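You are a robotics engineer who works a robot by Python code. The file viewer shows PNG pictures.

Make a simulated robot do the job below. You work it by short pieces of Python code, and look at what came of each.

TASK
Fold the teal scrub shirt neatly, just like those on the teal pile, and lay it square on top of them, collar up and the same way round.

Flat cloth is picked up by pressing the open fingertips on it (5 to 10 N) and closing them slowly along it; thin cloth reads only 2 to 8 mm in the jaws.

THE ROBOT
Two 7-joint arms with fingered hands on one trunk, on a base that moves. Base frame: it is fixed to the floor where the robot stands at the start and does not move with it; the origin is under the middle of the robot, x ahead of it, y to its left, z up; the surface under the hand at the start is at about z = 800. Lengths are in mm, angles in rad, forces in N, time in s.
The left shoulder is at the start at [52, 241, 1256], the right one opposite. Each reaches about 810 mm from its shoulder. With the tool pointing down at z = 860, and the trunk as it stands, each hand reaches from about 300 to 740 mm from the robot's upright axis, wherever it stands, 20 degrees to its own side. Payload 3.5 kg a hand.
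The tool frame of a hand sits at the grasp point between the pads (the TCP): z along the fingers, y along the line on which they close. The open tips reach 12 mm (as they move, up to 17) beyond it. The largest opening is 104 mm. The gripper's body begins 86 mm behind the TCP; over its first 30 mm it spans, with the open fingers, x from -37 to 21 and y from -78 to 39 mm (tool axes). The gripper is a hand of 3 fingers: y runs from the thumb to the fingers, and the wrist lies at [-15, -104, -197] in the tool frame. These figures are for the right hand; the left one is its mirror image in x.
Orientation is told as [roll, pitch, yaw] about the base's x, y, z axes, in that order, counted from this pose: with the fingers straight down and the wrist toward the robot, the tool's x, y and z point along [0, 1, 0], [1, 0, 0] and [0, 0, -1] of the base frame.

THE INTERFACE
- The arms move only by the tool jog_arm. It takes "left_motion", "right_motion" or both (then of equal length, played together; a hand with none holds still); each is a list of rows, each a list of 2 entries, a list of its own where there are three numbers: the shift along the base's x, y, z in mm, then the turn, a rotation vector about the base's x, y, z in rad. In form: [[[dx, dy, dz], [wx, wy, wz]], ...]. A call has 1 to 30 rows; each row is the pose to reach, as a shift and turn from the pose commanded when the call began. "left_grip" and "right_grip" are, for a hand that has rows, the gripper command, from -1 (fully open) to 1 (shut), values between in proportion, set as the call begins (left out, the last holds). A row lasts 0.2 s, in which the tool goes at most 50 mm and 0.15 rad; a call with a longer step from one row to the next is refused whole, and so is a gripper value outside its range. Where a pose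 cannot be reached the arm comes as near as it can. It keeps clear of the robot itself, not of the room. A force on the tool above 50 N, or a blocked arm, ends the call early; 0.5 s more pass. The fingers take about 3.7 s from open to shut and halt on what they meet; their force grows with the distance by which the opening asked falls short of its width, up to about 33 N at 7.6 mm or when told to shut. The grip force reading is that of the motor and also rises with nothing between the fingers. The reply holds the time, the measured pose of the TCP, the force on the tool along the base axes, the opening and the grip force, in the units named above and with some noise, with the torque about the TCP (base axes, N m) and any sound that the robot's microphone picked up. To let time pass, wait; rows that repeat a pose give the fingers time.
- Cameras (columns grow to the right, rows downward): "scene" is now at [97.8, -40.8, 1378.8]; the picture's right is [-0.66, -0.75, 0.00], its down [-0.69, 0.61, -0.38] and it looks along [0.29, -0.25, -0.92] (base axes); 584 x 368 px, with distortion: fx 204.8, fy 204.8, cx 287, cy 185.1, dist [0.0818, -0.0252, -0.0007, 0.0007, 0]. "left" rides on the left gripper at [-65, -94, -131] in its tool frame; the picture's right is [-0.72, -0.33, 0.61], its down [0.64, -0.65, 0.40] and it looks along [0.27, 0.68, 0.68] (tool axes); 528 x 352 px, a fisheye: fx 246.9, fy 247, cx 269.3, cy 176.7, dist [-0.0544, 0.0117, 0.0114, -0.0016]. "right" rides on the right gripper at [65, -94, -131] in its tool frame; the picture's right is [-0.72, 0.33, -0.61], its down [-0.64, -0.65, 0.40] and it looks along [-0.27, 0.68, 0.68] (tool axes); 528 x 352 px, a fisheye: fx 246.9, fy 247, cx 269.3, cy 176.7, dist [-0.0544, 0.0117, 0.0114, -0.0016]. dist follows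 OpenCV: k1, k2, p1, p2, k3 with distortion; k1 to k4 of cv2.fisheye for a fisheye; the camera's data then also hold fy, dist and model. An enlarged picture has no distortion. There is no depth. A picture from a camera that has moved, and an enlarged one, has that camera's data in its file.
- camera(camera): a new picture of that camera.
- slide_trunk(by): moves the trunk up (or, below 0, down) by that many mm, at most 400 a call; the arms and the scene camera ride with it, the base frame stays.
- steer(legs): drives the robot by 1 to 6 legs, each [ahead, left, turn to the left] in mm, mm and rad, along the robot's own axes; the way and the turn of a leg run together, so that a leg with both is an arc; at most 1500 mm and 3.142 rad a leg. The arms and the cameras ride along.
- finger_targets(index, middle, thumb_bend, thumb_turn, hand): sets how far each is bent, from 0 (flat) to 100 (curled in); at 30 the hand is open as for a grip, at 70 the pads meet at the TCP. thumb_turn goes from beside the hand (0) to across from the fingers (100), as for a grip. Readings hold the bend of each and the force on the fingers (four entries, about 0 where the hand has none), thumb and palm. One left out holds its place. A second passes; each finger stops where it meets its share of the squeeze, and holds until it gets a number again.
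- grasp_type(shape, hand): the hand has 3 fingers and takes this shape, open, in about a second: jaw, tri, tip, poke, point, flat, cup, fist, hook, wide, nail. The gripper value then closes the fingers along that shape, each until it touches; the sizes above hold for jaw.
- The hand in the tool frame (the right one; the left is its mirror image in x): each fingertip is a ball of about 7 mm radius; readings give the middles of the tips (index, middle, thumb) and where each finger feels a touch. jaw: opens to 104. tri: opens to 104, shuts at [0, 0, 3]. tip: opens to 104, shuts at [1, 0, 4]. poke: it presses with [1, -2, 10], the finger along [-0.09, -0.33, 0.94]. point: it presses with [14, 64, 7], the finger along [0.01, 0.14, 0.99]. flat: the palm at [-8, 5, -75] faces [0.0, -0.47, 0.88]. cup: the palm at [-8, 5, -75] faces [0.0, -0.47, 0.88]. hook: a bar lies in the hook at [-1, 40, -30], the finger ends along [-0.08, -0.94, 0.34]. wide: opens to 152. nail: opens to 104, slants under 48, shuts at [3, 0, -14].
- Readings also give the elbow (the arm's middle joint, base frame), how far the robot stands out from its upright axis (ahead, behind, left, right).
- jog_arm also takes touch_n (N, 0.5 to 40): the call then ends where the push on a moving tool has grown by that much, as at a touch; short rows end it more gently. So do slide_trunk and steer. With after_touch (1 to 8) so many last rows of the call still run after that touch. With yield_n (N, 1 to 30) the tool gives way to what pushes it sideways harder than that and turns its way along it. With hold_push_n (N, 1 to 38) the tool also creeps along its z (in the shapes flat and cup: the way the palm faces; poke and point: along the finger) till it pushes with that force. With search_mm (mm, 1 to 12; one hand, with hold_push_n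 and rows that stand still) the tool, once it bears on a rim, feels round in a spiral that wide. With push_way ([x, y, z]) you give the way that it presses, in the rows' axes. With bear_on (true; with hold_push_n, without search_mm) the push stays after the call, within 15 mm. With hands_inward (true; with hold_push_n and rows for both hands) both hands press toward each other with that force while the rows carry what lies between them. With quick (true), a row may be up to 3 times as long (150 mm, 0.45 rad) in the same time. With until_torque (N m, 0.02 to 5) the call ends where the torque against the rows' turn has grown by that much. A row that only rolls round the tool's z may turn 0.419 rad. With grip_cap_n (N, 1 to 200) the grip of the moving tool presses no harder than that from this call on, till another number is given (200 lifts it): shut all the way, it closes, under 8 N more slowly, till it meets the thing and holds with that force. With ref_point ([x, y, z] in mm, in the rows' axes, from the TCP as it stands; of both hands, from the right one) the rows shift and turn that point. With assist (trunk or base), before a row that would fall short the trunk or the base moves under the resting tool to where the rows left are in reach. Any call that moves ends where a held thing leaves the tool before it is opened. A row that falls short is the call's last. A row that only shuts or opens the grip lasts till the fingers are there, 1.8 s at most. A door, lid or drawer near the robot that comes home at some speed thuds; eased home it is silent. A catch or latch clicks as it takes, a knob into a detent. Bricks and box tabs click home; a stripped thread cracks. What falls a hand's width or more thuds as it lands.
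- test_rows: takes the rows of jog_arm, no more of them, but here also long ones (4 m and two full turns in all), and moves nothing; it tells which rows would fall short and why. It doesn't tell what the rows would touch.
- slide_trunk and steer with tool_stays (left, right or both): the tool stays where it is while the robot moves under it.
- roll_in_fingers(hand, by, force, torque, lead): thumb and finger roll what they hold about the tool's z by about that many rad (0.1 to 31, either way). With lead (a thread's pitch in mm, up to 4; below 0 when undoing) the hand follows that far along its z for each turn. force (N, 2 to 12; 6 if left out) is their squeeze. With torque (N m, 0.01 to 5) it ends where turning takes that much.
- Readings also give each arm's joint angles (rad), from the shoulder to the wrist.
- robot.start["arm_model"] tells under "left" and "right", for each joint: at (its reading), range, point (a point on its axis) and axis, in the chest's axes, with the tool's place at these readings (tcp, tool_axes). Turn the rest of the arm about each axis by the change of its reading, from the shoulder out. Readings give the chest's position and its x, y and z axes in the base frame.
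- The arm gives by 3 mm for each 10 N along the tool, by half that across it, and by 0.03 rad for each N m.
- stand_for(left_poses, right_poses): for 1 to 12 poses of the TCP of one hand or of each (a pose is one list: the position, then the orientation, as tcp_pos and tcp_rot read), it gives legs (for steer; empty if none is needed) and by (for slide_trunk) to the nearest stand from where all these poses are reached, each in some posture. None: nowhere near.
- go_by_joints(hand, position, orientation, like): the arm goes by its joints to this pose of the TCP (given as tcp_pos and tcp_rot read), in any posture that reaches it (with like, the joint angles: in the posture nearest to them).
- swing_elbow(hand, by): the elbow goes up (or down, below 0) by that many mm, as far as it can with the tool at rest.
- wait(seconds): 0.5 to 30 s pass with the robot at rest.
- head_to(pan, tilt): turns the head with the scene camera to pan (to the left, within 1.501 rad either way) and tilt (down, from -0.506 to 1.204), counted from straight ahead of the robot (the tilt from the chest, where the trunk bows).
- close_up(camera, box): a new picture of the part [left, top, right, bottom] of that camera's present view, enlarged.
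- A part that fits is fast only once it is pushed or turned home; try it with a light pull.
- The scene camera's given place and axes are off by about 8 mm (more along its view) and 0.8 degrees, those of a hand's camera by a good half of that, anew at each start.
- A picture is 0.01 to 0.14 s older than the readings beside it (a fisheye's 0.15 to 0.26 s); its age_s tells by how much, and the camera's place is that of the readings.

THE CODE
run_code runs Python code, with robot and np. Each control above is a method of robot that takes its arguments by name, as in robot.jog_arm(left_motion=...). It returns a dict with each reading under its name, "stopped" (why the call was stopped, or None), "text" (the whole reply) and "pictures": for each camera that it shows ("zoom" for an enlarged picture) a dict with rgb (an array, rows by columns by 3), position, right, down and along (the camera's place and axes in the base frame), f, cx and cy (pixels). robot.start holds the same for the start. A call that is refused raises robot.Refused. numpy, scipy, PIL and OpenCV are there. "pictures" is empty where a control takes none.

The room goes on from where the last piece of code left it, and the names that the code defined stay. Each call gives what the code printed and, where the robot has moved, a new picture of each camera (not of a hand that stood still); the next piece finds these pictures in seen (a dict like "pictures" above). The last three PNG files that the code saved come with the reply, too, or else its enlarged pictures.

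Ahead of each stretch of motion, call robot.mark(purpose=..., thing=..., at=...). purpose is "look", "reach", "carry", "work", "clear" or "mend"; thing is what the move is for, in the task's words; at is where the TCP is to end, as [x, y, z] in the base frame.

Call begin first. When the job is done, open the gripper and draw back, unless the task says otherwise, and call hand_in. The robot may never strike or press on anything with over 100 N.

Request:
begin()

```text
The code runs in /workdir/runs/start0.
time: 0.0
left_tcp_pos: [503.0, -60.1, 1203.1]
left_tcp_rot: [0.0, 0.0, 0.0]
left_force: [0.0, 0.0, 0.0]
left_ft_torque: [0.0, 0.0, 0.0]
left_gripper_width: 103.6
left_grasp_force: 0.1
left_shape: jaw
left_bend: [30.0, 30.0, 30.0, 97.0]
left_finger forces: [0.0, 0.0, 0.0, 0.0, 0.0, 0.0]
left_fingertips: [[-6.3, 58.1, 1.9], [10.9, 58.8, 3.8], [0.0, -58.3, 2.7]]
left_joint angles: [1.976, 0.042, -1.473, 1.456, -1.908, 1.611, -1.749]
left_elbow: [339.0, 224.0, 1353.0]
right_tcp_pos: [311.7, -402.5, 1038.9]
right_tcp_rot: [-0.002, 0.002, 0.002]
right_force: [0.0, 0.0, 0.0]
right_ft_torque: [0.0, 0.0, 0.0]
right_gripper_width: 103.6
right_grasp_force: 0.0
right_shape: jaw
right_bend: [30.0, 30.0, 30.0, 97.0]
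right_finger forces: [0.0, 0.0, 0.0, 0.0, 0.1, 0.0]
right_fingertips: [[6.1, 57.9, 2.9], [-11.1, 59.5, 4.0], [-0.1, -58.9, 1.9]]
right_joint angles: [-0.565, 0.929, 0.895, 2.508, 1.105, -1.442, 0.377]
right_elbow: [-33.0, -495.0, 1116.0]
trunk travel left (down, up): [-352.0, 402.0]
robot x, y, heading: [-0.5, 1.6, 0.005]
stands out: [580.0, 240.0, 300.0, 570.0]
chest position: [32.2, -0.0, 1258.2]
chest axes: [[0.996, 0.0, -0.0894], [0.0, 1.0, 0.0], [0.0894, 0.0, 0.996]]
head pan, tilt: [-0.723, 1.176]
at 0 s; pictures: scene, right, left
```

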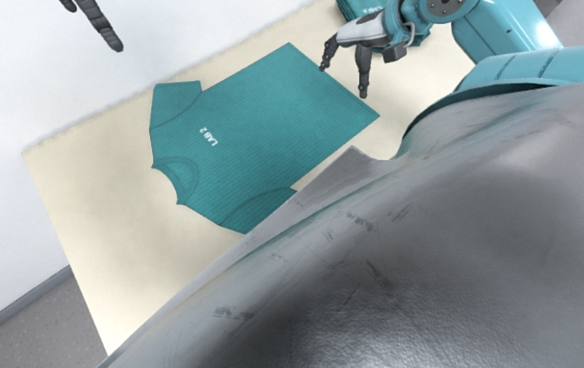

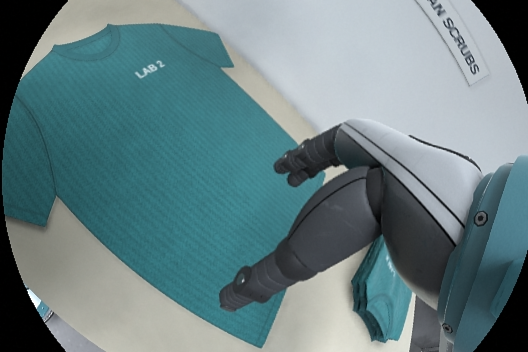

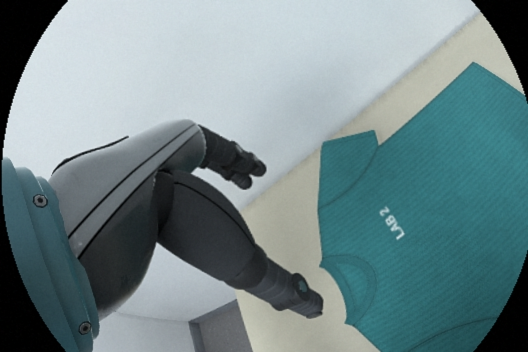

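```python
import numpy as np, cv2, json
from PIL import Image
print(robot.start.keys())
for k,v in robot.start['pictures'].items():
    print(k,{a:(b if a!='rgb' else b.shape) for a,b in v.items()})
print(json.dumps(robot.start['arm_model'],default=str))
for k,v in robot.start['pictures'].items():
    Image.fromarray(v['rgb']).resize((v['rgb'].shape[1]*2,v['rgb'].shape[0]*2),Image.LANCZOS).save(f'{k}.png')
```

```text
dict_keys(['stopped', 'text', 'time', 'left_tcp_pos', 'left_tcp_rot', 'left_force', 'left_ft_torque', 'left_gripper_width', 'left_grasp_force', 'left_shape', 'left_bend', 'left_finger forces', 'left_fingertips', 'left_joint angles', 'left_elbow', 'right_tcp_pos', 'right_tcp_rot', 'right_force', 'right_ft_torque', 'right_gripper_width', 'right_grasp_force', 'right_shape', 'right_bend', 'right_finger forces', 'right_fingertips', 'right_joint angles', 'right_elbow', 'trunk travel left (down, up)', 'robot x, y, heading', 'stands out', 'chest position', 'chest axes', 'head pan, tilt', 'pictures', 'arm_model'])
scene {'position': array([  97.8,  -40.8, 1378.8]), 'right': array([-0.6607, -0.7506,  0.    ]), 'down': array([-0.6928,  0.6099, -0.3848]), 'along': array([ 0.2888, -0.2542, -0.923 ]), 'f': 204.8, 'cx': 287.0, 'cy': 185.1, 'fy': 204.8, 'dist': array([ 0.0818, -0.0252, -0.0007,  0.0007,  0.    ]), 'model': 'radial', 'age_s': 0.05, 'rgb': (368, 584, 3)}
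right {'position': array([ 218.4, -337.9, 1170.6]), 'right': array([ 0.3299, -0.7172,  0.6138]), 'down': array([-0.6517, -0.6435, -0.4016]), 'along': array([ 0.683 , -0.2675, -0.6797]), 'f': 246.9, 'cx': 269.3, 'cy': 176.7, 'fy': 247.0, 'dist': array([-0.0544,  0.0117,  0.0114, -0.0016]), 'model': 'fisheye', 'age_s': 0.217, 'rgb': (352, 528, 3)}
left {'position': array([ 409.9, -124.4, 1335.3]), 'right': array([-0.3263, -0.7191, -0.6136]), 'down': array([-0.6533,  0.6407, -0.4034]), 'along': array([ 0.6832,  0.2693, -0.6788]), 'f': 246.9, 'cx': 269.3, 'cy': 176.7, 'fy': 247.0, 'dist': array([-0.0544,  0.0117,  0.0114, -0.0016]), 'model': 'fisheye', 'age_s': 0.212, 'rgb': (352, 528, 3)}
{"left": {"at": [1.97606, 0.04119, -1.47393, 1.45613, -1.90782, 1.61146, -1.74969], "range": [[-1.15192, 2.96706], [-0.40143, 2.56563], [-2.56563, 2.56563], [0.03491, 2.51327], [-2.86234, 2.86234], [-2.00713, 2.00713], [-3.00197, 3.00197]], "point": [[20.0, 173.5, 0.0], [20.0, 240.5, 0.0], [103.1, 244.2, 35.6], [296.9, 224.4, 121.8], [332.4, 141.2, 146.0], [352.2, -44.9, 174.3], [389.1, -44.9, 133.5]], "axis": [[0.0, -1.0, 0.0], [-0.3943, 0.0, 0.919], [-0.9182, -0.0411, -0.3939], [0.3961, -0.0966, -0.9131], [-0.1045, 0.9832, -0.1494], [0.7299, 0.1779, 0.66], [-0.6707, 0.0001, 0.7417]], "slides": [false, false, false, false, false, false, false], "tcp": [473.9, -60.1, -12.8], "tool_axes": [[0.0001, 1.0, -0.0001], [0.996, -0.0001, 0.0893], [0.0893, -0.0001, -0.996]]}, "right": {"at": [-0.56584, 0.92799, 0.89553, 2.50769, 1.10479, -1.44234, 0.37647], "range": [[-1.15192, 2.96706], [-0.40143, 2.56563], [-2.56563, 2.56563], [0.03491, 2.51327], [-2.86234, 2.86234], [-2.00713, 2.00713], [-3.00197, 3.00197]], "point": [[20.0, -173.5, 0.0], [20.0, -240.5, 0.0], [-9.1, -312.9, -45.8], [-52.2, -495.4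, -147.1], [30.9, -487.1, -104.8], [176.7, -417.4, -6.1], [213.5, -417.4, -46.9]], "axis": [[0.0, -1.0, 0.0], [-0.8441, 0.0, 0.5361], [-0.3214, -0.8004, -0.5061], [-0.3906, -0.3748, 0.8408], [0.7699, 0.3677, 0.5216], [0.2753, -0.9287, 0.2483], [0.6696, 0.0, -0.7427]], "slides": [false, false, false, false, false, false, false], "tcp": [298.0, -402.5, -193.4], "tool_axes": [[-0.0024, 1.0, -0.0022], [0.9961, 0.0026, 0.0878], [0.0878, -0.002, -0.9961]]}}
at 0 s; pictures: scene.png, right.png, left.png
```

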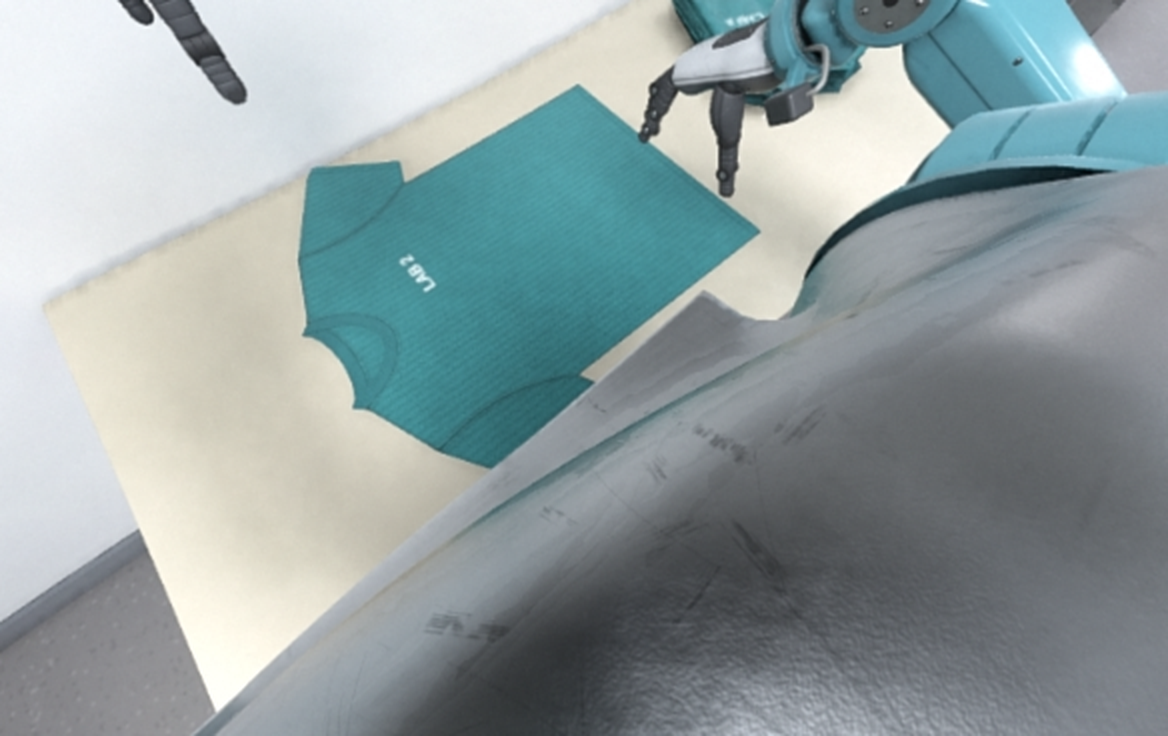

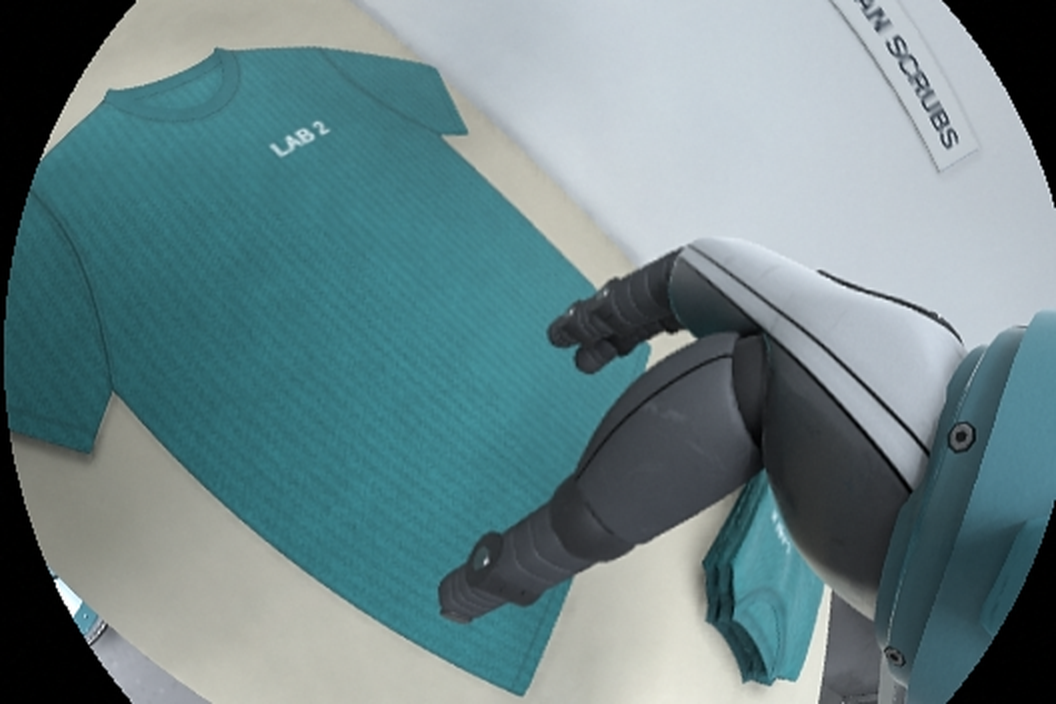

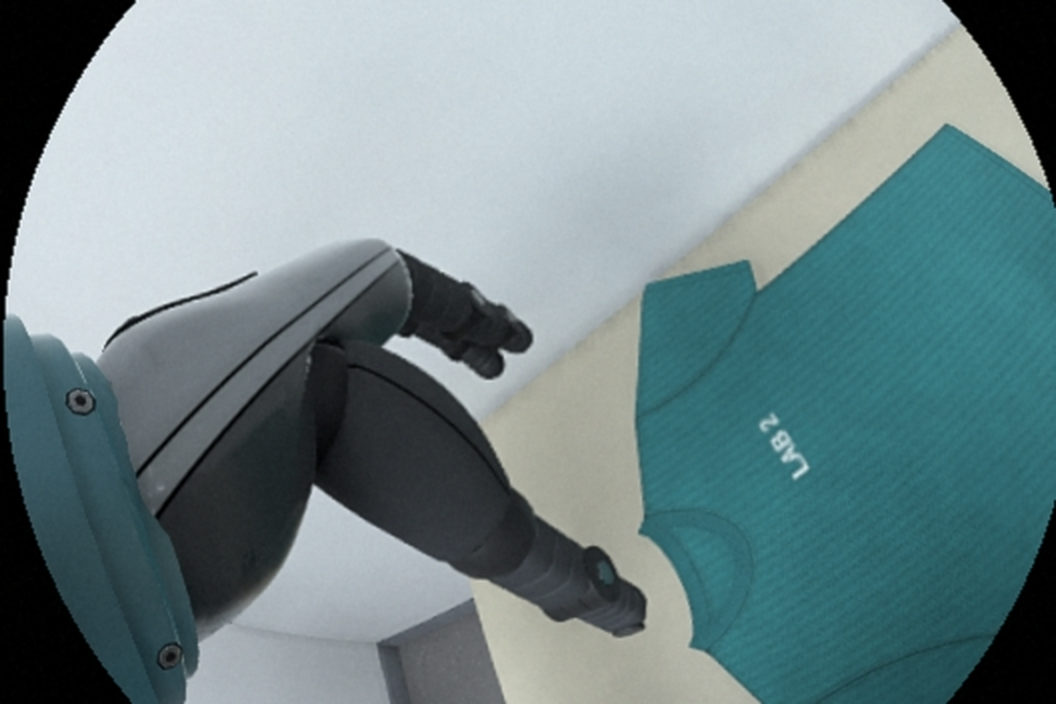

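```python
def project(p, P):
    P=np.asarray(P,float); sh=P.shape[:-1]
    d=P.reshape(-1,3)-p['position']
    X=d@p['right'];Y=d@p['down'];Z=d@p['along']
    fx=p['f'];fy=p.get('fy',fx)
    m=p.get('model',None)
    if m=='fisheye':
        r=np.hypot(X,Y);th=np.arctan2(r,Z);k=p['dist']
        td=th*(1+k[0]*th**2+k[1]*th**4+k[2]*th**6+k[3]*th**8)
        u=fx*td*X/np.maximum(r,1e-9)+p['cx'];v=fy*td*Y/np.maximum(r,1e-9)+p['cy']
        bad=th>1.35
    else:
        x=X/Z;y=Y/Z
        bad=Z<=1
        if m=='radial':
            k1,k2,p1,p2,k3=p['dist'];r2=x*x+y*y
            bad|=r2>3.0
            f=1+k1*r2+k2*r2**2+k3*r2**3
            x,y=x*f+2*p1*x*y+p2*(r2+2*x*x), y*f+p1*(r2+2*y*y)+2*p2*x*y
        u=fx*x+p['cx'];v=fy*y+p['cy']
    u=np.where(bad,-1e4,u);v=np.where(bad,-1e4,v)
    return np.stack([u,v],-1).reshape(sh+(2,))
def ray(p,u,v):
    fx=p['f'];fy=p.get('fy',fx);m=p.get('model',None)
    K=np.array([[fx,0,p['cx']],[0,fy,p['cy']],[0,0,1.]])
    if m=='fisheye':
        x=(u-p['cx'])/fx;y=(v-p['cy'])/fy;td=np.hypot(x,y);k=p['dist'];th=td
        for i in range(30):
            f=th*(1+k[0]*th**2+k[1]*th**4+k[2]*th**6+k[3]*th**8)-td
            df=1+3*k[0]*th**2+5*k[1]*th**4+7*k[2]*th**6+9*k[3]*th**8
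            th-=f/df
        d=np.array([np.sin(th)*x/max(td,1e-9),np.sin(th)*y/max(td,1e-9),np.cos(th)])
    elif m=='radial':
        q=cv2.undistortPointsIter(np.array([[[u,v]]],float),K,np.array(p['dist']),None,None,(cv2.TERM_CRITERIA_COUNT|cv2.TERM_CRITERIA_EPS,100,1e-9))[0,0]
        d=np.array([q[0],q[1],1.])
    else:
        d=np.array([(u-p['cx'])/fx,(v-p['cy'])/fy,1.])
    w=d[0]*p['right']+d[1]*p['down']+d[2]*p['along']
    return w/np.linalg.norm(w)
def onz(p,u,v,z=800):
    w=ray(p,u,v);t=(z-p['position'][2])/w[2]
    return p['position']+t*w
def tri(obs):
    A=np.zeros((3,3));b=np.zeros(3)
    for p,u,v in obs:
        w=ray(p,u,v);M=np.eye(3)-np.outer(w,w);A+=M;b+=M@p['position']
    X=np.linalg.solve(A,b)
    res=[np.linalg.norm(np.cross(X-p['position'],ray(p,u,v))) for p,u,v in obs]
    return X,res
def ortho(p,z=800,xr=(100,950),yr=(-1000,600),s=1.0,grid=100):
    xs=np.arange(xr[1],xr[0],-1/s);ys=np.arange(yr[1],yr[0],-1/s)
    Yg,Xg=np.meshgrid(ys,xs)
    uv=project(p,np.stack([Xg,Yg,np.full_like(Xg,z)],-1)).astype(np.float32)
    im=cv2.remap(p['rgb'],uv[...,0],uv[...,1],cv2.INTER_CUBIC)
    im=np.ascontiguousarray(im)
    if grid:
        ov=im.copy()
        for x in range(int(np.ceil(xr[0]/grid))*grid,int(xr[1])+1,grid):
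            r=int(round((xr[1]-x)*s));cv2.line(ov,(0,r),(im.shape[1],r),(255,0,0),1)
        for y in range(int(np.ceil(yr[0]/grid))*grid,int(yr[1])+1,grid):
            c=int(round((yr[1]-y)*s));cv2.line(ov,(c,0),(c,im.shape[0]),(255,0,0),1)
        im=cv2.addWeighted(ov,0.3,im,0.7,0)
        for x in range(int(np.ceil(xr[0]/grid))*grid,int(xr[1])+1,grid):
            r=int(round((xr[1]-x)*s));cv2.putText(im,str(x),(2,r-2),0,0.45,(255,0,0),1)
        for y in range(int(np.ceil(yr[0]/grid))*grid,int(yr[1])+1,grid):
            c=int(round((yr[1]-y)*s));cv2.putText(im,str(y),(c+2,12),0,0.45,(255,0,0),1)
    return im
def save(im,n): Image.fromarray(im).save(n)
S0=robot.start['pictures']
for k in S0: save(ortho(S0[k],s=0.9),f'o_{k}.png')
```

```text
at 0 s; pictures: o_scene.png, o_right.png, o_left.png
```

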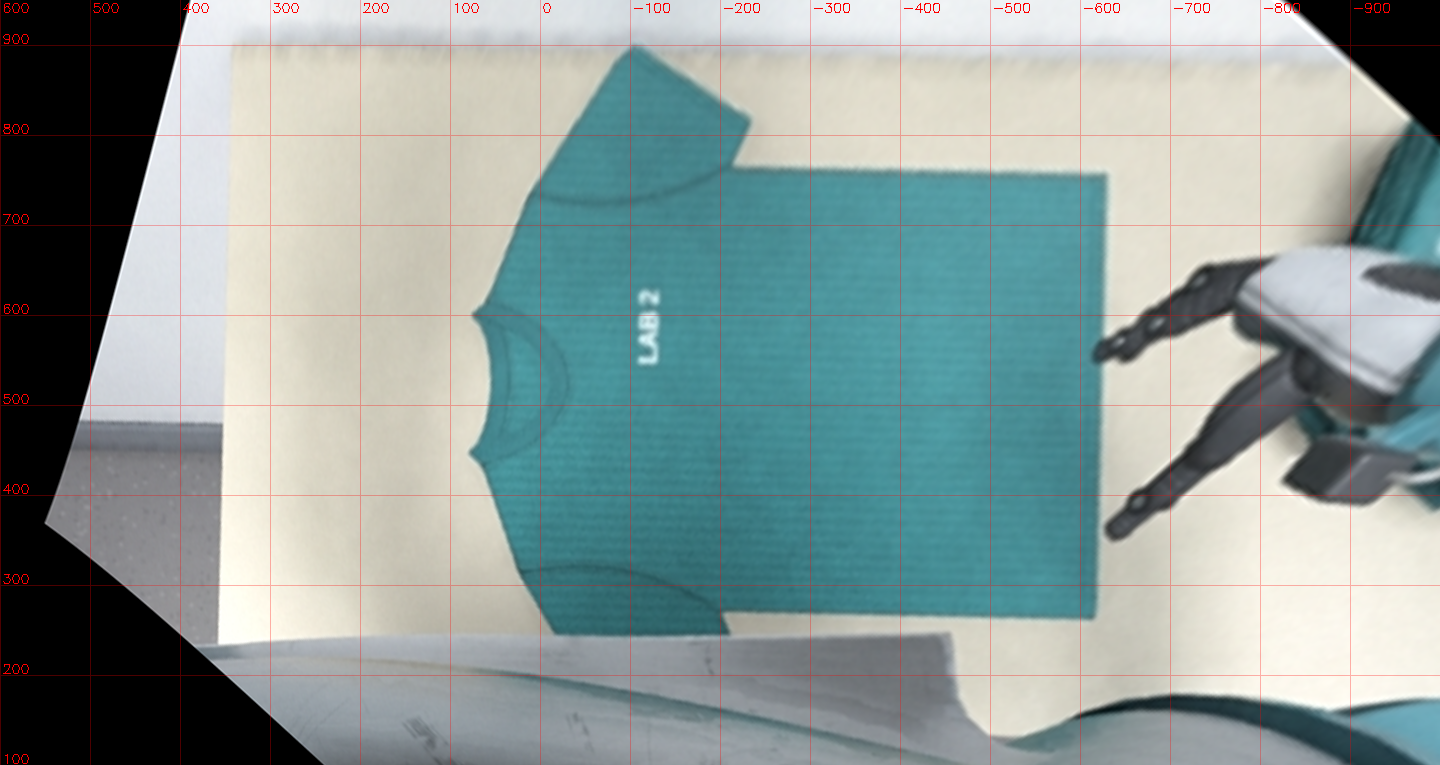

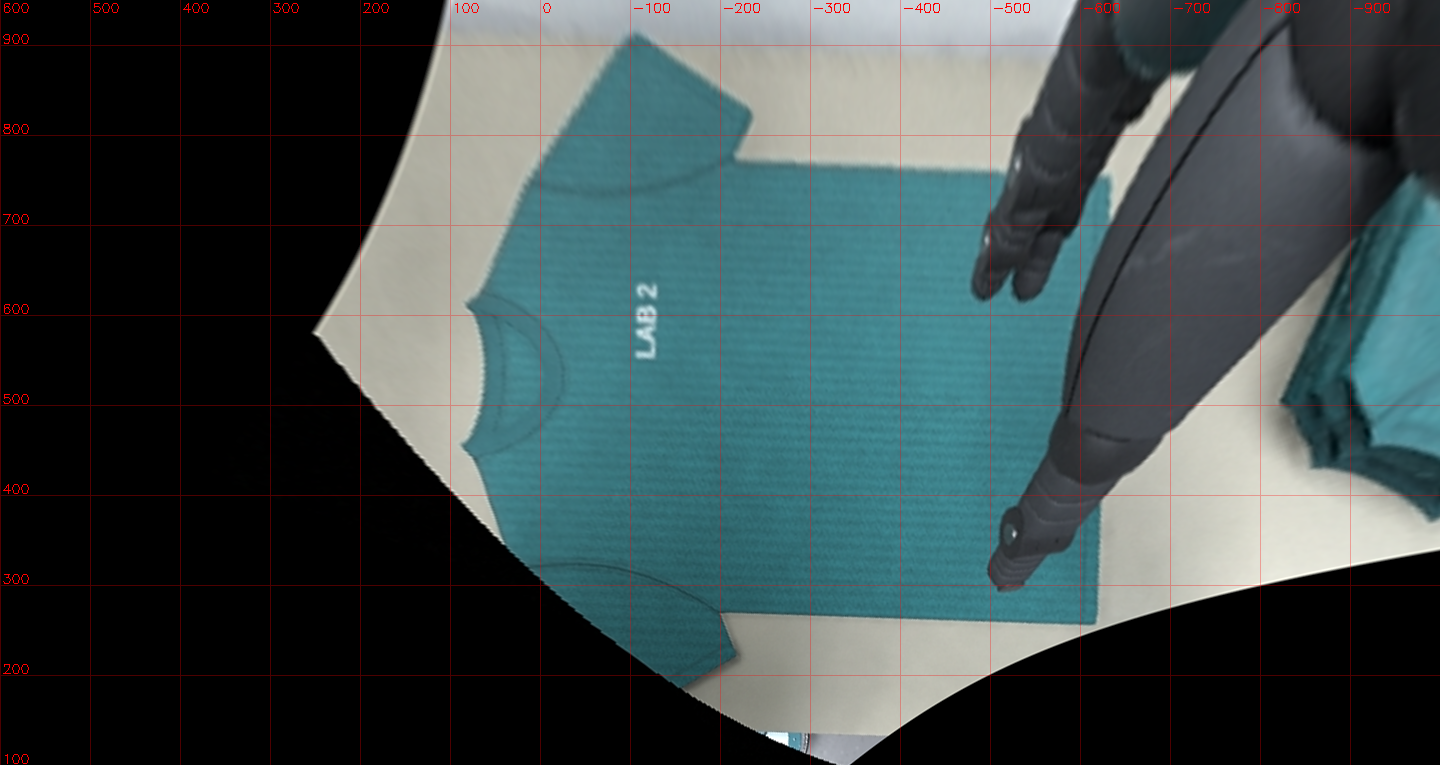

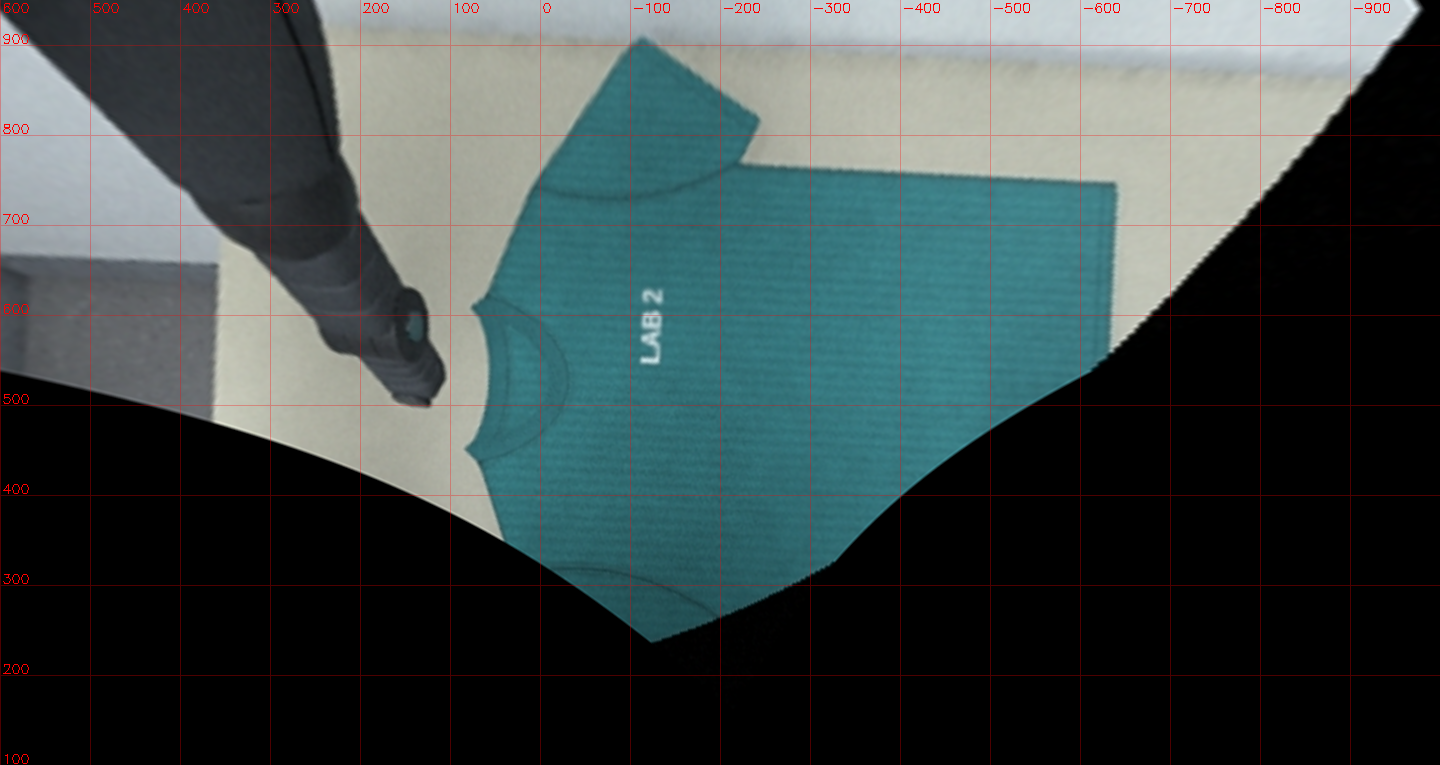

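```python
r=robot.close_up(camera='right',box=[325,215,455,352]); Zr=r['pictures']['zoom']; print({a:(b if a!='rgb' else b.shape) for a,b in Zr.items()}); save(Zr['rgb'],'z1.png')
r=robot.close_up(camera='scene',box=[320,0,460,90]); Zs=r['pictures']['zoom']; print({a:(b if a!='rgb' else b.shape) for a,b in Zs.items()}); save(Zs['rgb'],'z2.png')
```

```text
{'position': array([ 218.4, -337.9, 1170.6]), 'right': array([ 0.3299, -0.7172,  0.6138]), 'down': array([-0.6517, -0.6435, -0.4016]), 'along': array([ 0.683 , -0.2675, -0.6797]), 'f': 482.9, 'cx': -112.4, 'cy': -76.8, 'age_s': 0.217, 'rgb': (528, 528, 3)}
{'position': array([  97.8,  -40.8, 1378.8]), 'right': array([-0.6607, -0.7506,  0.    ]), 'down': array([-0.6928,  0.6099, -0.3848]), 'along': array([ 0.2888, -0.2542, -0.923 ]), 'f': 885.9, 'cx': -131.1, 'cy': 762.6, 'age_s': 0.05, 'rgb': (372, 584, 3)}
at 0 s; pictures: z1.png, z2.png
```

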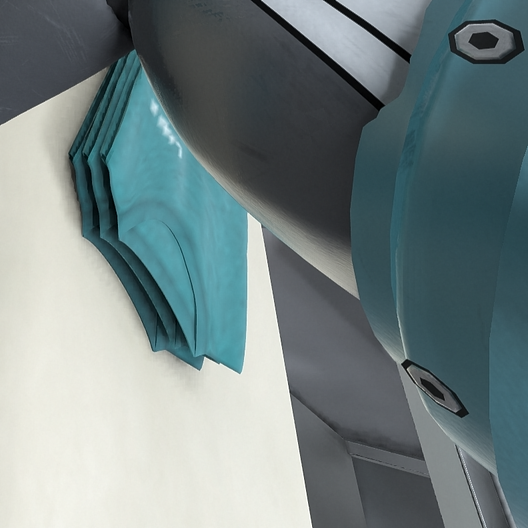

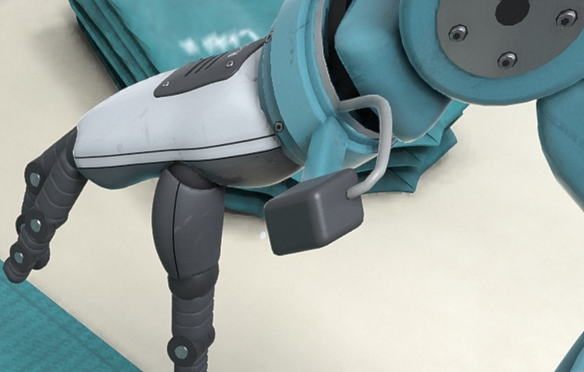

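```python
robot.mark(purpose='reach',thing='teal scrub shirt',at=[312,-402,1039])
r=robot.steer(legs=[[0,-285,0]],tool_stays='both'); print(r['text'])
robot.mark(purpose='look',thing='teal pile',at=[312,-402,1039])
r=robot.head_to(pan=-0.4,tilt=0.9); print(r['stopped'], r['head pan, tilt'])
```

```text
time: 0.7
left_tcp_pos: [502.7, -60.6, 1203.0]
left_tcp_rot: [0.0, 0.0, 0.0]
left_force: [-0.1, -0.2, 0.2]
left_ft_torque: [0.04, -0.01, 0.02]
left_gripper_width: 103.6
left_grasp_force: 0.1
left_shape: jaw
left_bend: [30.0, 30.0, 30.0, 97.0]
left_finger forces: [0.0, 0.0, 0.0, 0.0, 0.0, 0.0]
left_fingertips: [[-6.3, 58.1, 1.9], [10.9, 58.8, 3.8], [0.0, -58.3, 2.7]]
left_joint angles: [1.976, 0.051, -1.473, 1.468, -1.908, 1.613, -1.749]
left_elbow: [339.0, 224.0, 1353.0]
right_tcp_pos: [312.3, -403.6, 1038.8]
right_tcp_rot: [-0.002, 0.002, 0.002]
right_force: [0.1, -0.2, 1.0]
right_ft_torque: [0.0, 0.08, 0.01]
right_gripper_width: 103.6
right_grasp_force: 0.1
right_shape: jaw
right_bend: [30.0, 30.0, 30.0, 97.0]
right_finger forces: [0.0, 0.1, 0.1, 0.0, 0.0, 0.0]
right_fingertips: [[6.1, 57.9, 2.9], [-11.1, 59.5, 4.0], [-0.1, -58.9, 1.9]]
right_joint angles: [-0.564, 0.934, 0.888, 2.512, 1.1, -1.443, 0.387]
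right_elbow: [-32.0, -499.0, 1117.0]
trunk travel left (down, up): [-352.0, 402.0]
robot x, y, heading: [2.0, -4.3, -0.003]
stands out: [580.0, 240.0, 300.0, 570.0]
chest position: [32.2, -3.3, 1258.2]
chest axes: [[0.996, 0.0, -0.0894], [0.0, 1.0, 0.0001], [0.0894, -0.0001, 0.996]]
head pan, tilt: [-0.723, 1.176]
cut short: leg 1
None [-0.401, 0.902]
at 2 s; pictures: scene
```

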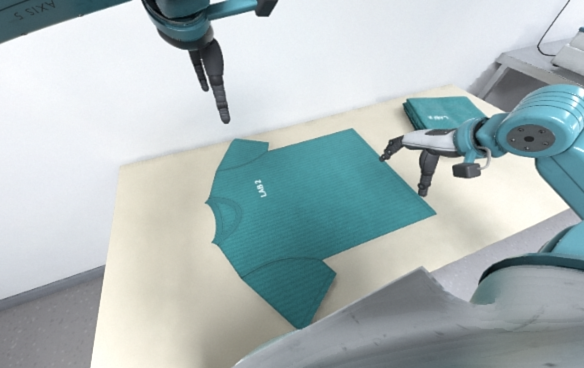

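```python
S1=seen['scene']
print({a:(b if a!='rgb' else b.shape) for a,b in S1.items()})
r=robot.close_up(camera='scene',box=[392,82,502,152]); Z1=r['pictures']['zoom']; save(cv2.resize(Z1['rgb'],None,fx=2,fy=2,interpolation=cv2.INTER_CUBIC),'z1.png')
save(ortho(S1,s=0.8,xr=(0,950),yr=(-1400,400)),'o1.png')
save(ortho(Z1,z=850,s=2,xr=(350,850),yr=(-1250,-750)),'o2.png')
```

```text
{'position': array([ 126.9,  -35. , 1398.6]), 'right': array([-0.3901, -0.9208,  0.    ]), 'down': array([-0.7223,  0.306 , -0.6202]), 'along': array([ 0.571 , -0.242 , -0.7845]), 'f': 204.8, 'cx': 287.0, 'cy': 185.1, 'fy': 204.8, 'dist': array([ 0.0818, -0.0252, -0.0007,  0.0007,  0.    ]), 'model': 'radial', 'age_s': 0.028, 'rgb': (368, 584, 3)}
at 2 s; pictures: z1.png, o1.png, o2.png
```

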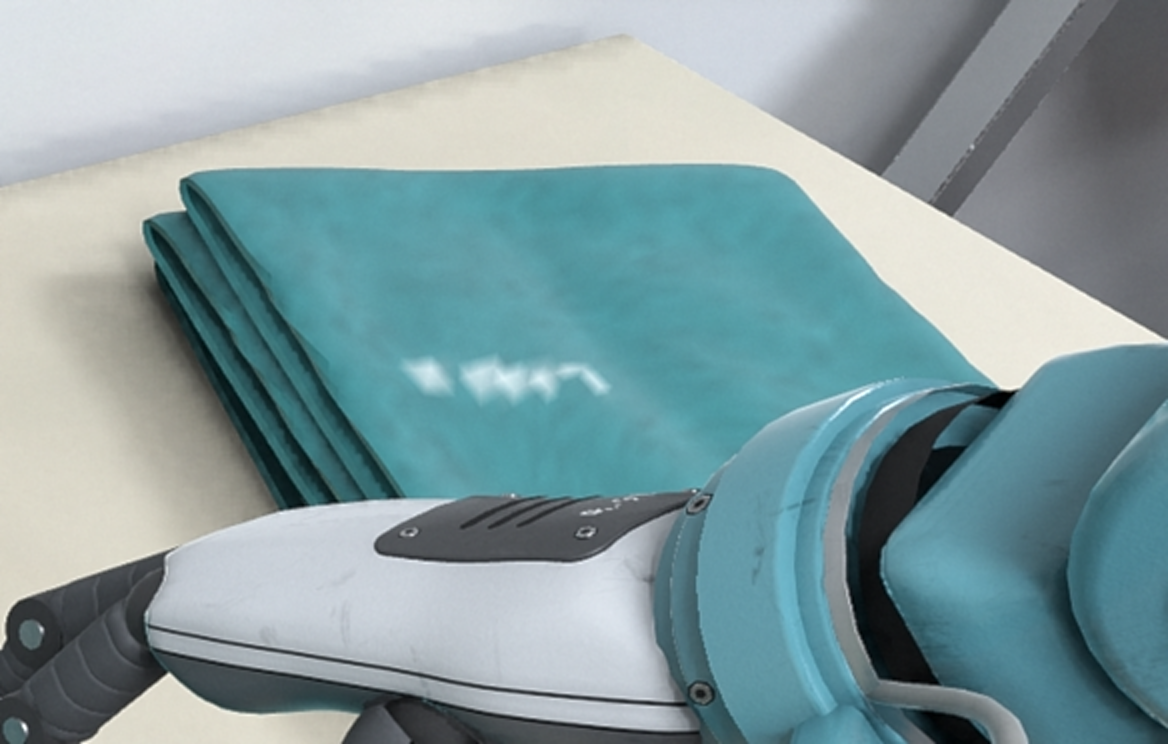

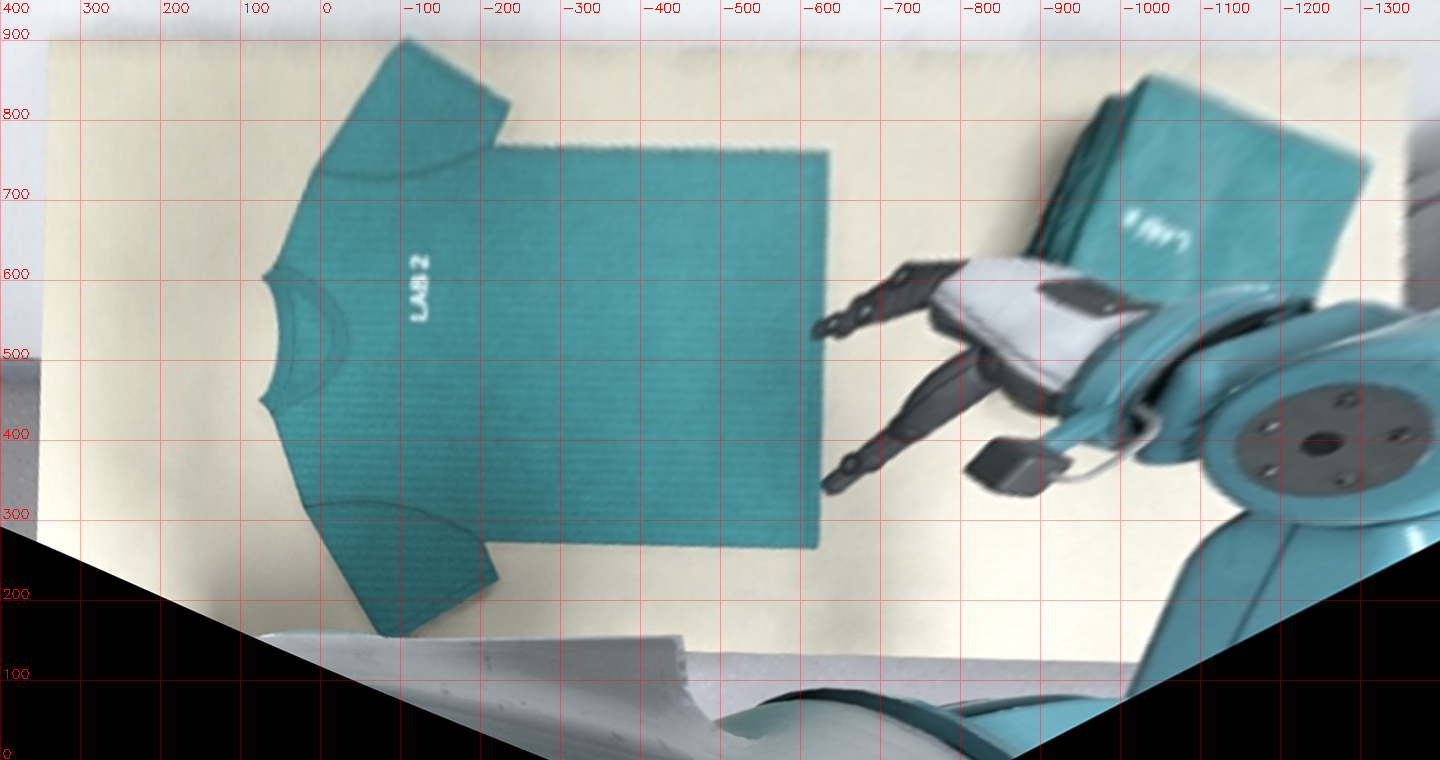

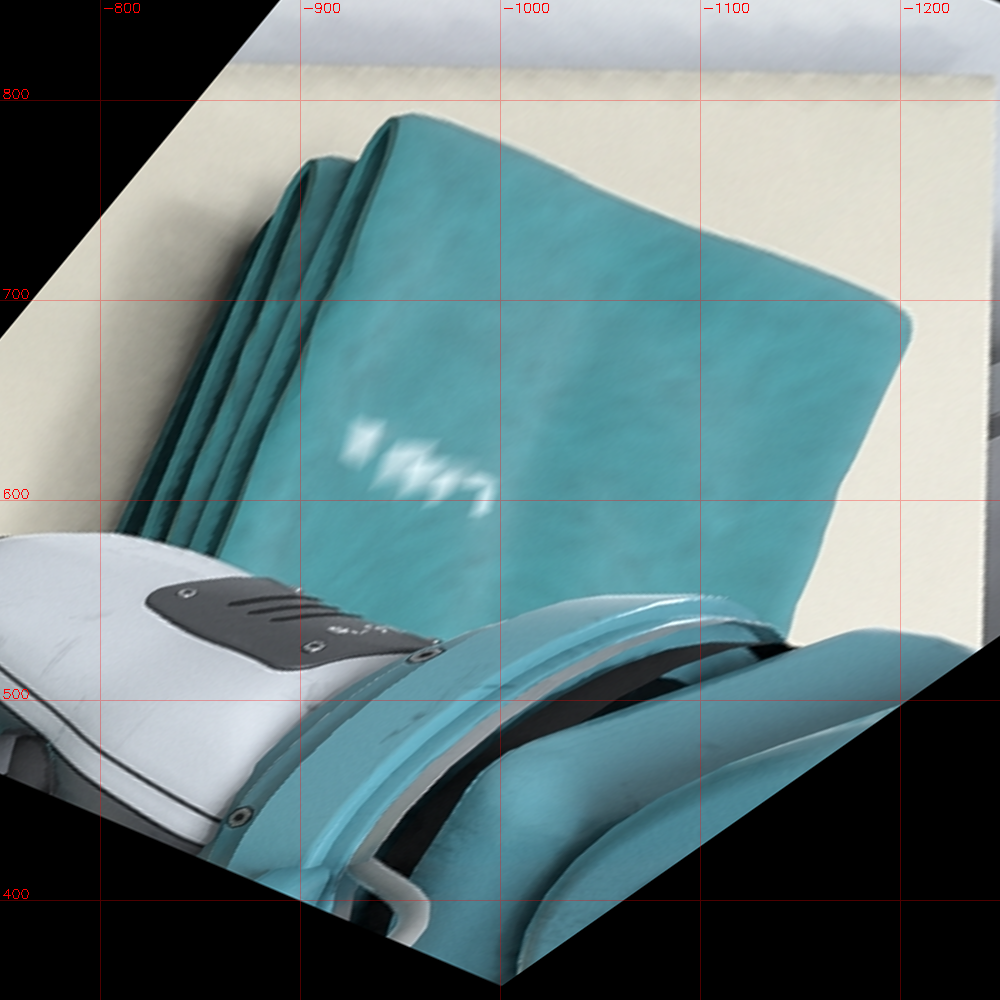

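```python
import time
def show(r,keys=('tcp_pos','tcp_rot','force','gripper_width','grasp_force','finger forces','joint angles','elbow')):
    print('t',r['time'],'stopped',r['stopped'],'robot',r.get('robot x, y, heading'),'trunk',r.get('trunk travel left (down, up)'),'chest',r.get('chest position'))
    for h in ('left','right'):
        print(' ',h,' | '.join(f"{k}={np.round(r[h+'_'+k],3).tolist()}" for k in keys if h+'_'+k in r))
    known=('time:','left_','right_','trunk travel','robot x','stands out','chest ','head pan')
    for l in r['text'].split('\n'):
        if l.strip() and not l.startswith(known): print('  >',l)
robot.mark(purpose='reach',thing='teal scrub shirt',at=[312,-683,1039])
r=robot.steer(legs=[[0,-280,0]],tool_stays='left'); show(r); last=r
```

```text
t 8.3 stopped None robot [1.1, -280.5, 0.001] trunk [-352.0, 402.0] chest [32.0, -281.8, 1258.2]
  left tcp_pos=[502.6, -59.4, 1203.2] | tcp_rot=[0.0, 0.0, 0.0] | force=[0.2, -0.4, 0.1] | gripper_width=103.6 | grasp_force=0.1 | finger forces=[0.1, 0.1, 0.0, 0.1, 0.1, 0.1] | joint angles=[1.923, 0.908, -1.405, 1.944, -1.838, 1.527, -2.119] | elbow=[252.0, 179.0, 1315.0]
  right tcp_pos=[311.8, -682.3, 1038.9] | tcp_rot=[-0.002, 0.002, 0.002] | force=[-0.1, -0.2, 0.8] | gripper_width=103.6 | grasp_force=0.1 | finger forces=[0.1, 0.0, 0.1, 0.0, 0.1, 0.0] | joint angles=[-0.564, 0.934, 0.888, 2.512, 1.1, -1.442, 0.387] | elbow=[-32.0, -778.0, 1117.0]
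at 8 s; pictures: scene, right
```

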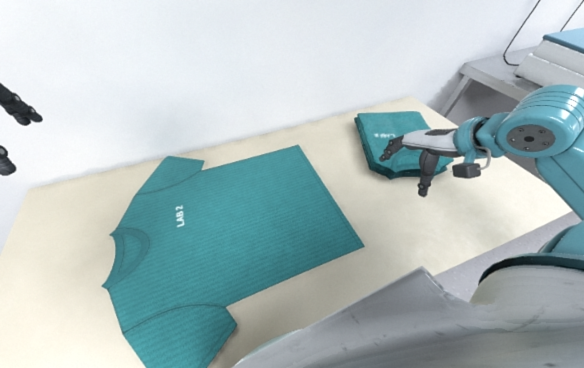

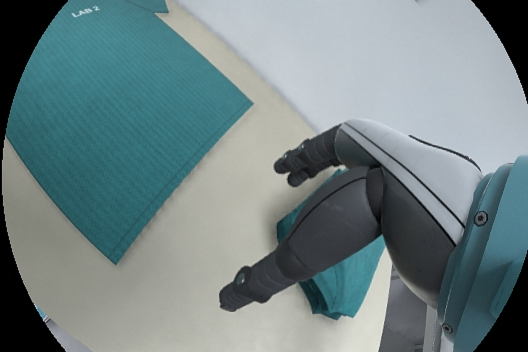

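```python
S2=seen['scene'];R2=seen['right']
def zoom(cam,box,name=None,k=2):
    z=robot.close_up(camera=cam,box=list(box))['pictures']['zoom']
    if name: save(cv2.resize(z['rgb'],None,fx=k,fy=k,interpolation=cv2.INTER_CUBIC),name)
    return z
Z2=zoom('scene',[345,100,465,190],'z1.png')
Z3=zoom('right',[262,160,402,330],'z2.png')
save(ortho(S2,s=0.8,xr=(0,950),yr=(-1400,400)),'o1.png')
print(Z2['rgb'].shape,Z3['rgb'].shape)
```

```text
(372, 584, 3) (528, 528, 3)
at 8 s; pictures: z1.png, z2.png, o1.png
```

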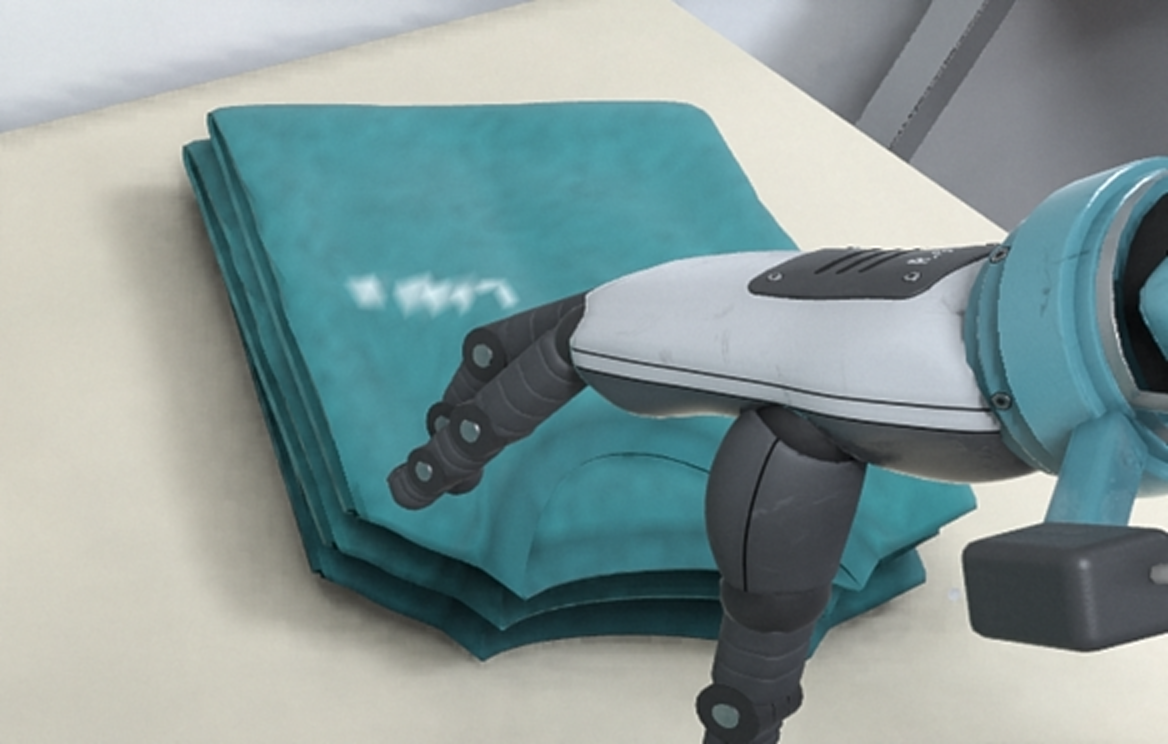

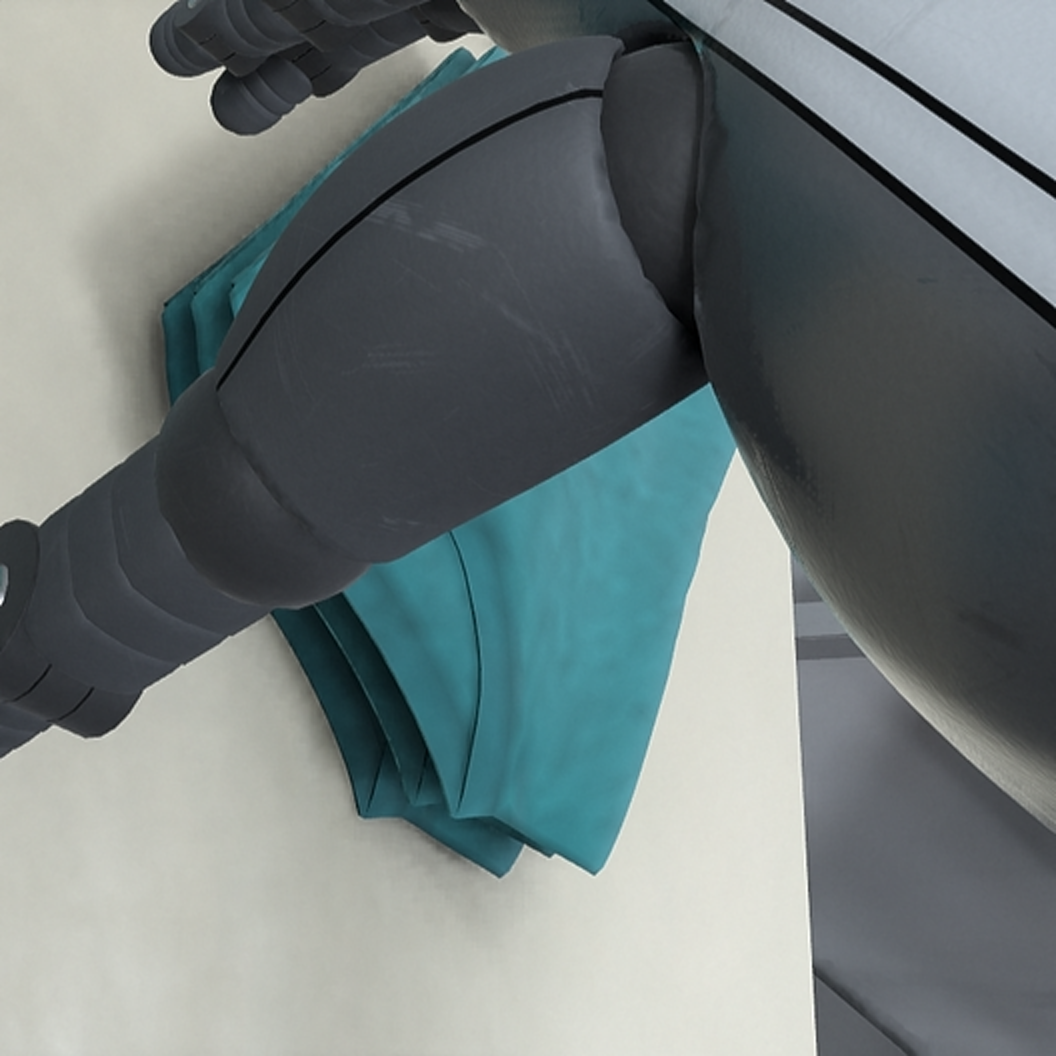

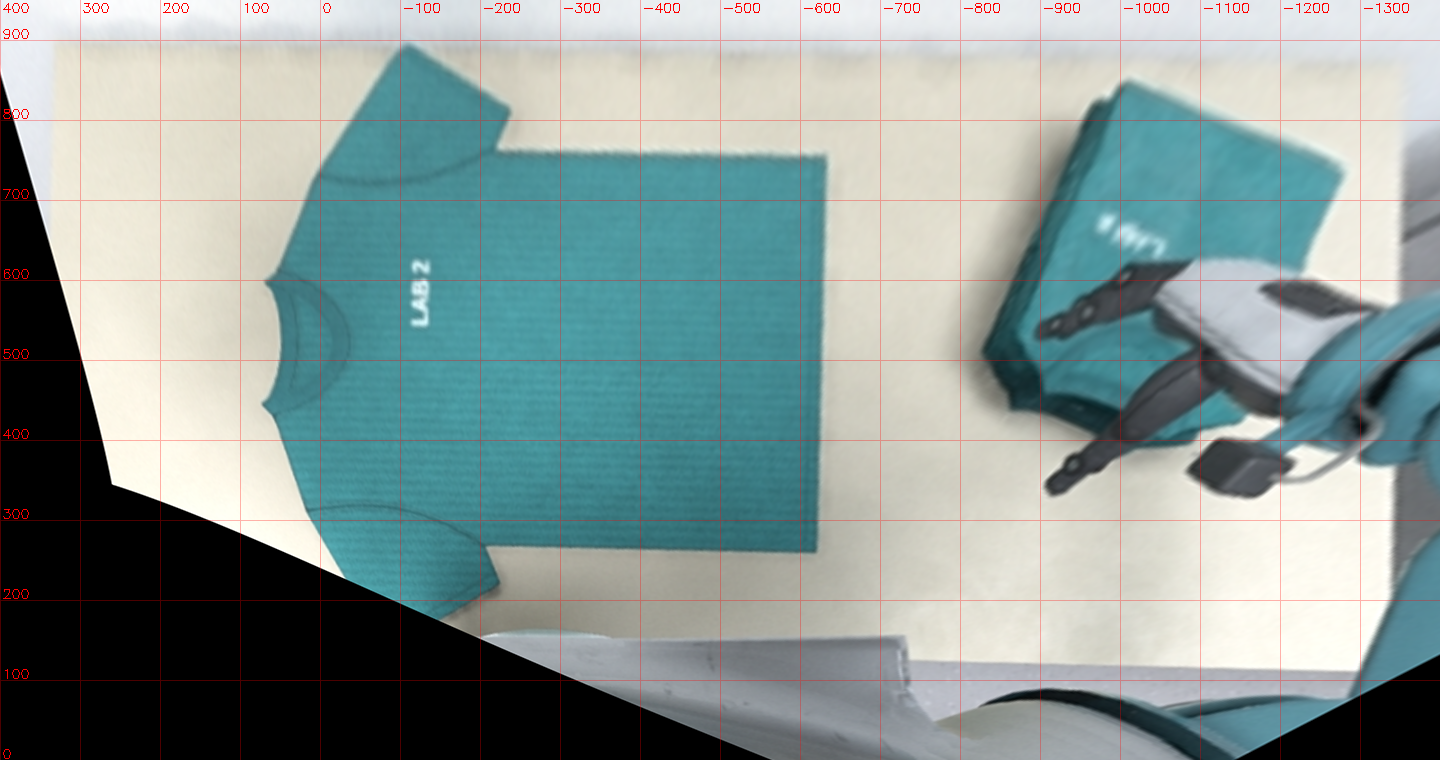

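```python
h=lambda u,v:((u-0.5)/2,(v-0.5)/2)
pts={'top Lsh':[(Z2,*h(350,513)),(Zr,104,160),(Z3,*h(232,287))],
'top Lcol':[(Z2,*h(525,598)),(Zr,120,238)],
'top Rcol':[(Z2,*h(862,590)),(Zr,197,356),(Z3,*h(458,817))],
'top Rsh':[(Z2,*h(975,507)),(Zr,241,373),(Z3,*h(597,875))],
'bot Lsh':[(Z2,*h(318,572)),(Zr,70,158),(Z3,*h(163,305))],
'bot Lcol':[(Z2,*h(482,660)),(Zr,84,236)],
'bot Rsh':[(Z2,*h(925,582)),(Zr,200,370),(Z3,*h(502,877))],
'top farL':[(Z2,*h(212,110)),(Z1,*h(187,178))],
'top farR':[(Z2,*h(703,108)),(Z1,*h(790,175))]}
for k,o in pts.items():
    X,res=tri(o);print(k,X.round(1),np.round(res,1))
L2=robot.camera(camera='left')['pictures']['left']
ZA=zoom('scene',[85,140,265,368],'z1.png')
ZB=zoom('scene',[230,130,390,270],'z2.png')
ZL=zoom('left',[300,50,480,352],'z3.png')
```

```text
top Lsh [ 498.4 -825.6  845.9] [4.6 3.8 0.8]
top Lcol [ 433.7 -867.2  839.7] [1.5 1.5]
top Rcol [  377.7 -1004.6   840.1] [3.6 0.7 2.9]
top Rsh [  388.9 -1077.8   849.6] [5.3 1.8 3.6]
bot Lsh [ 501.  -823.1  804.7] [3.7 2.8 1.1]
bot Lcol [ 432.8 -862.6  800.2] [2.1 2.1]
bot Rsh [  382.5 -1071.5   809.6] [5.  1.9 3. ]
top farL [ 792.2 -951.7  847. ] [1.3 1.3]
top farR [  672.4 -1184.6   860. ] [0.9 0.9]
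at 8 s; pictures: z1.png, z2.png, z3.png
```

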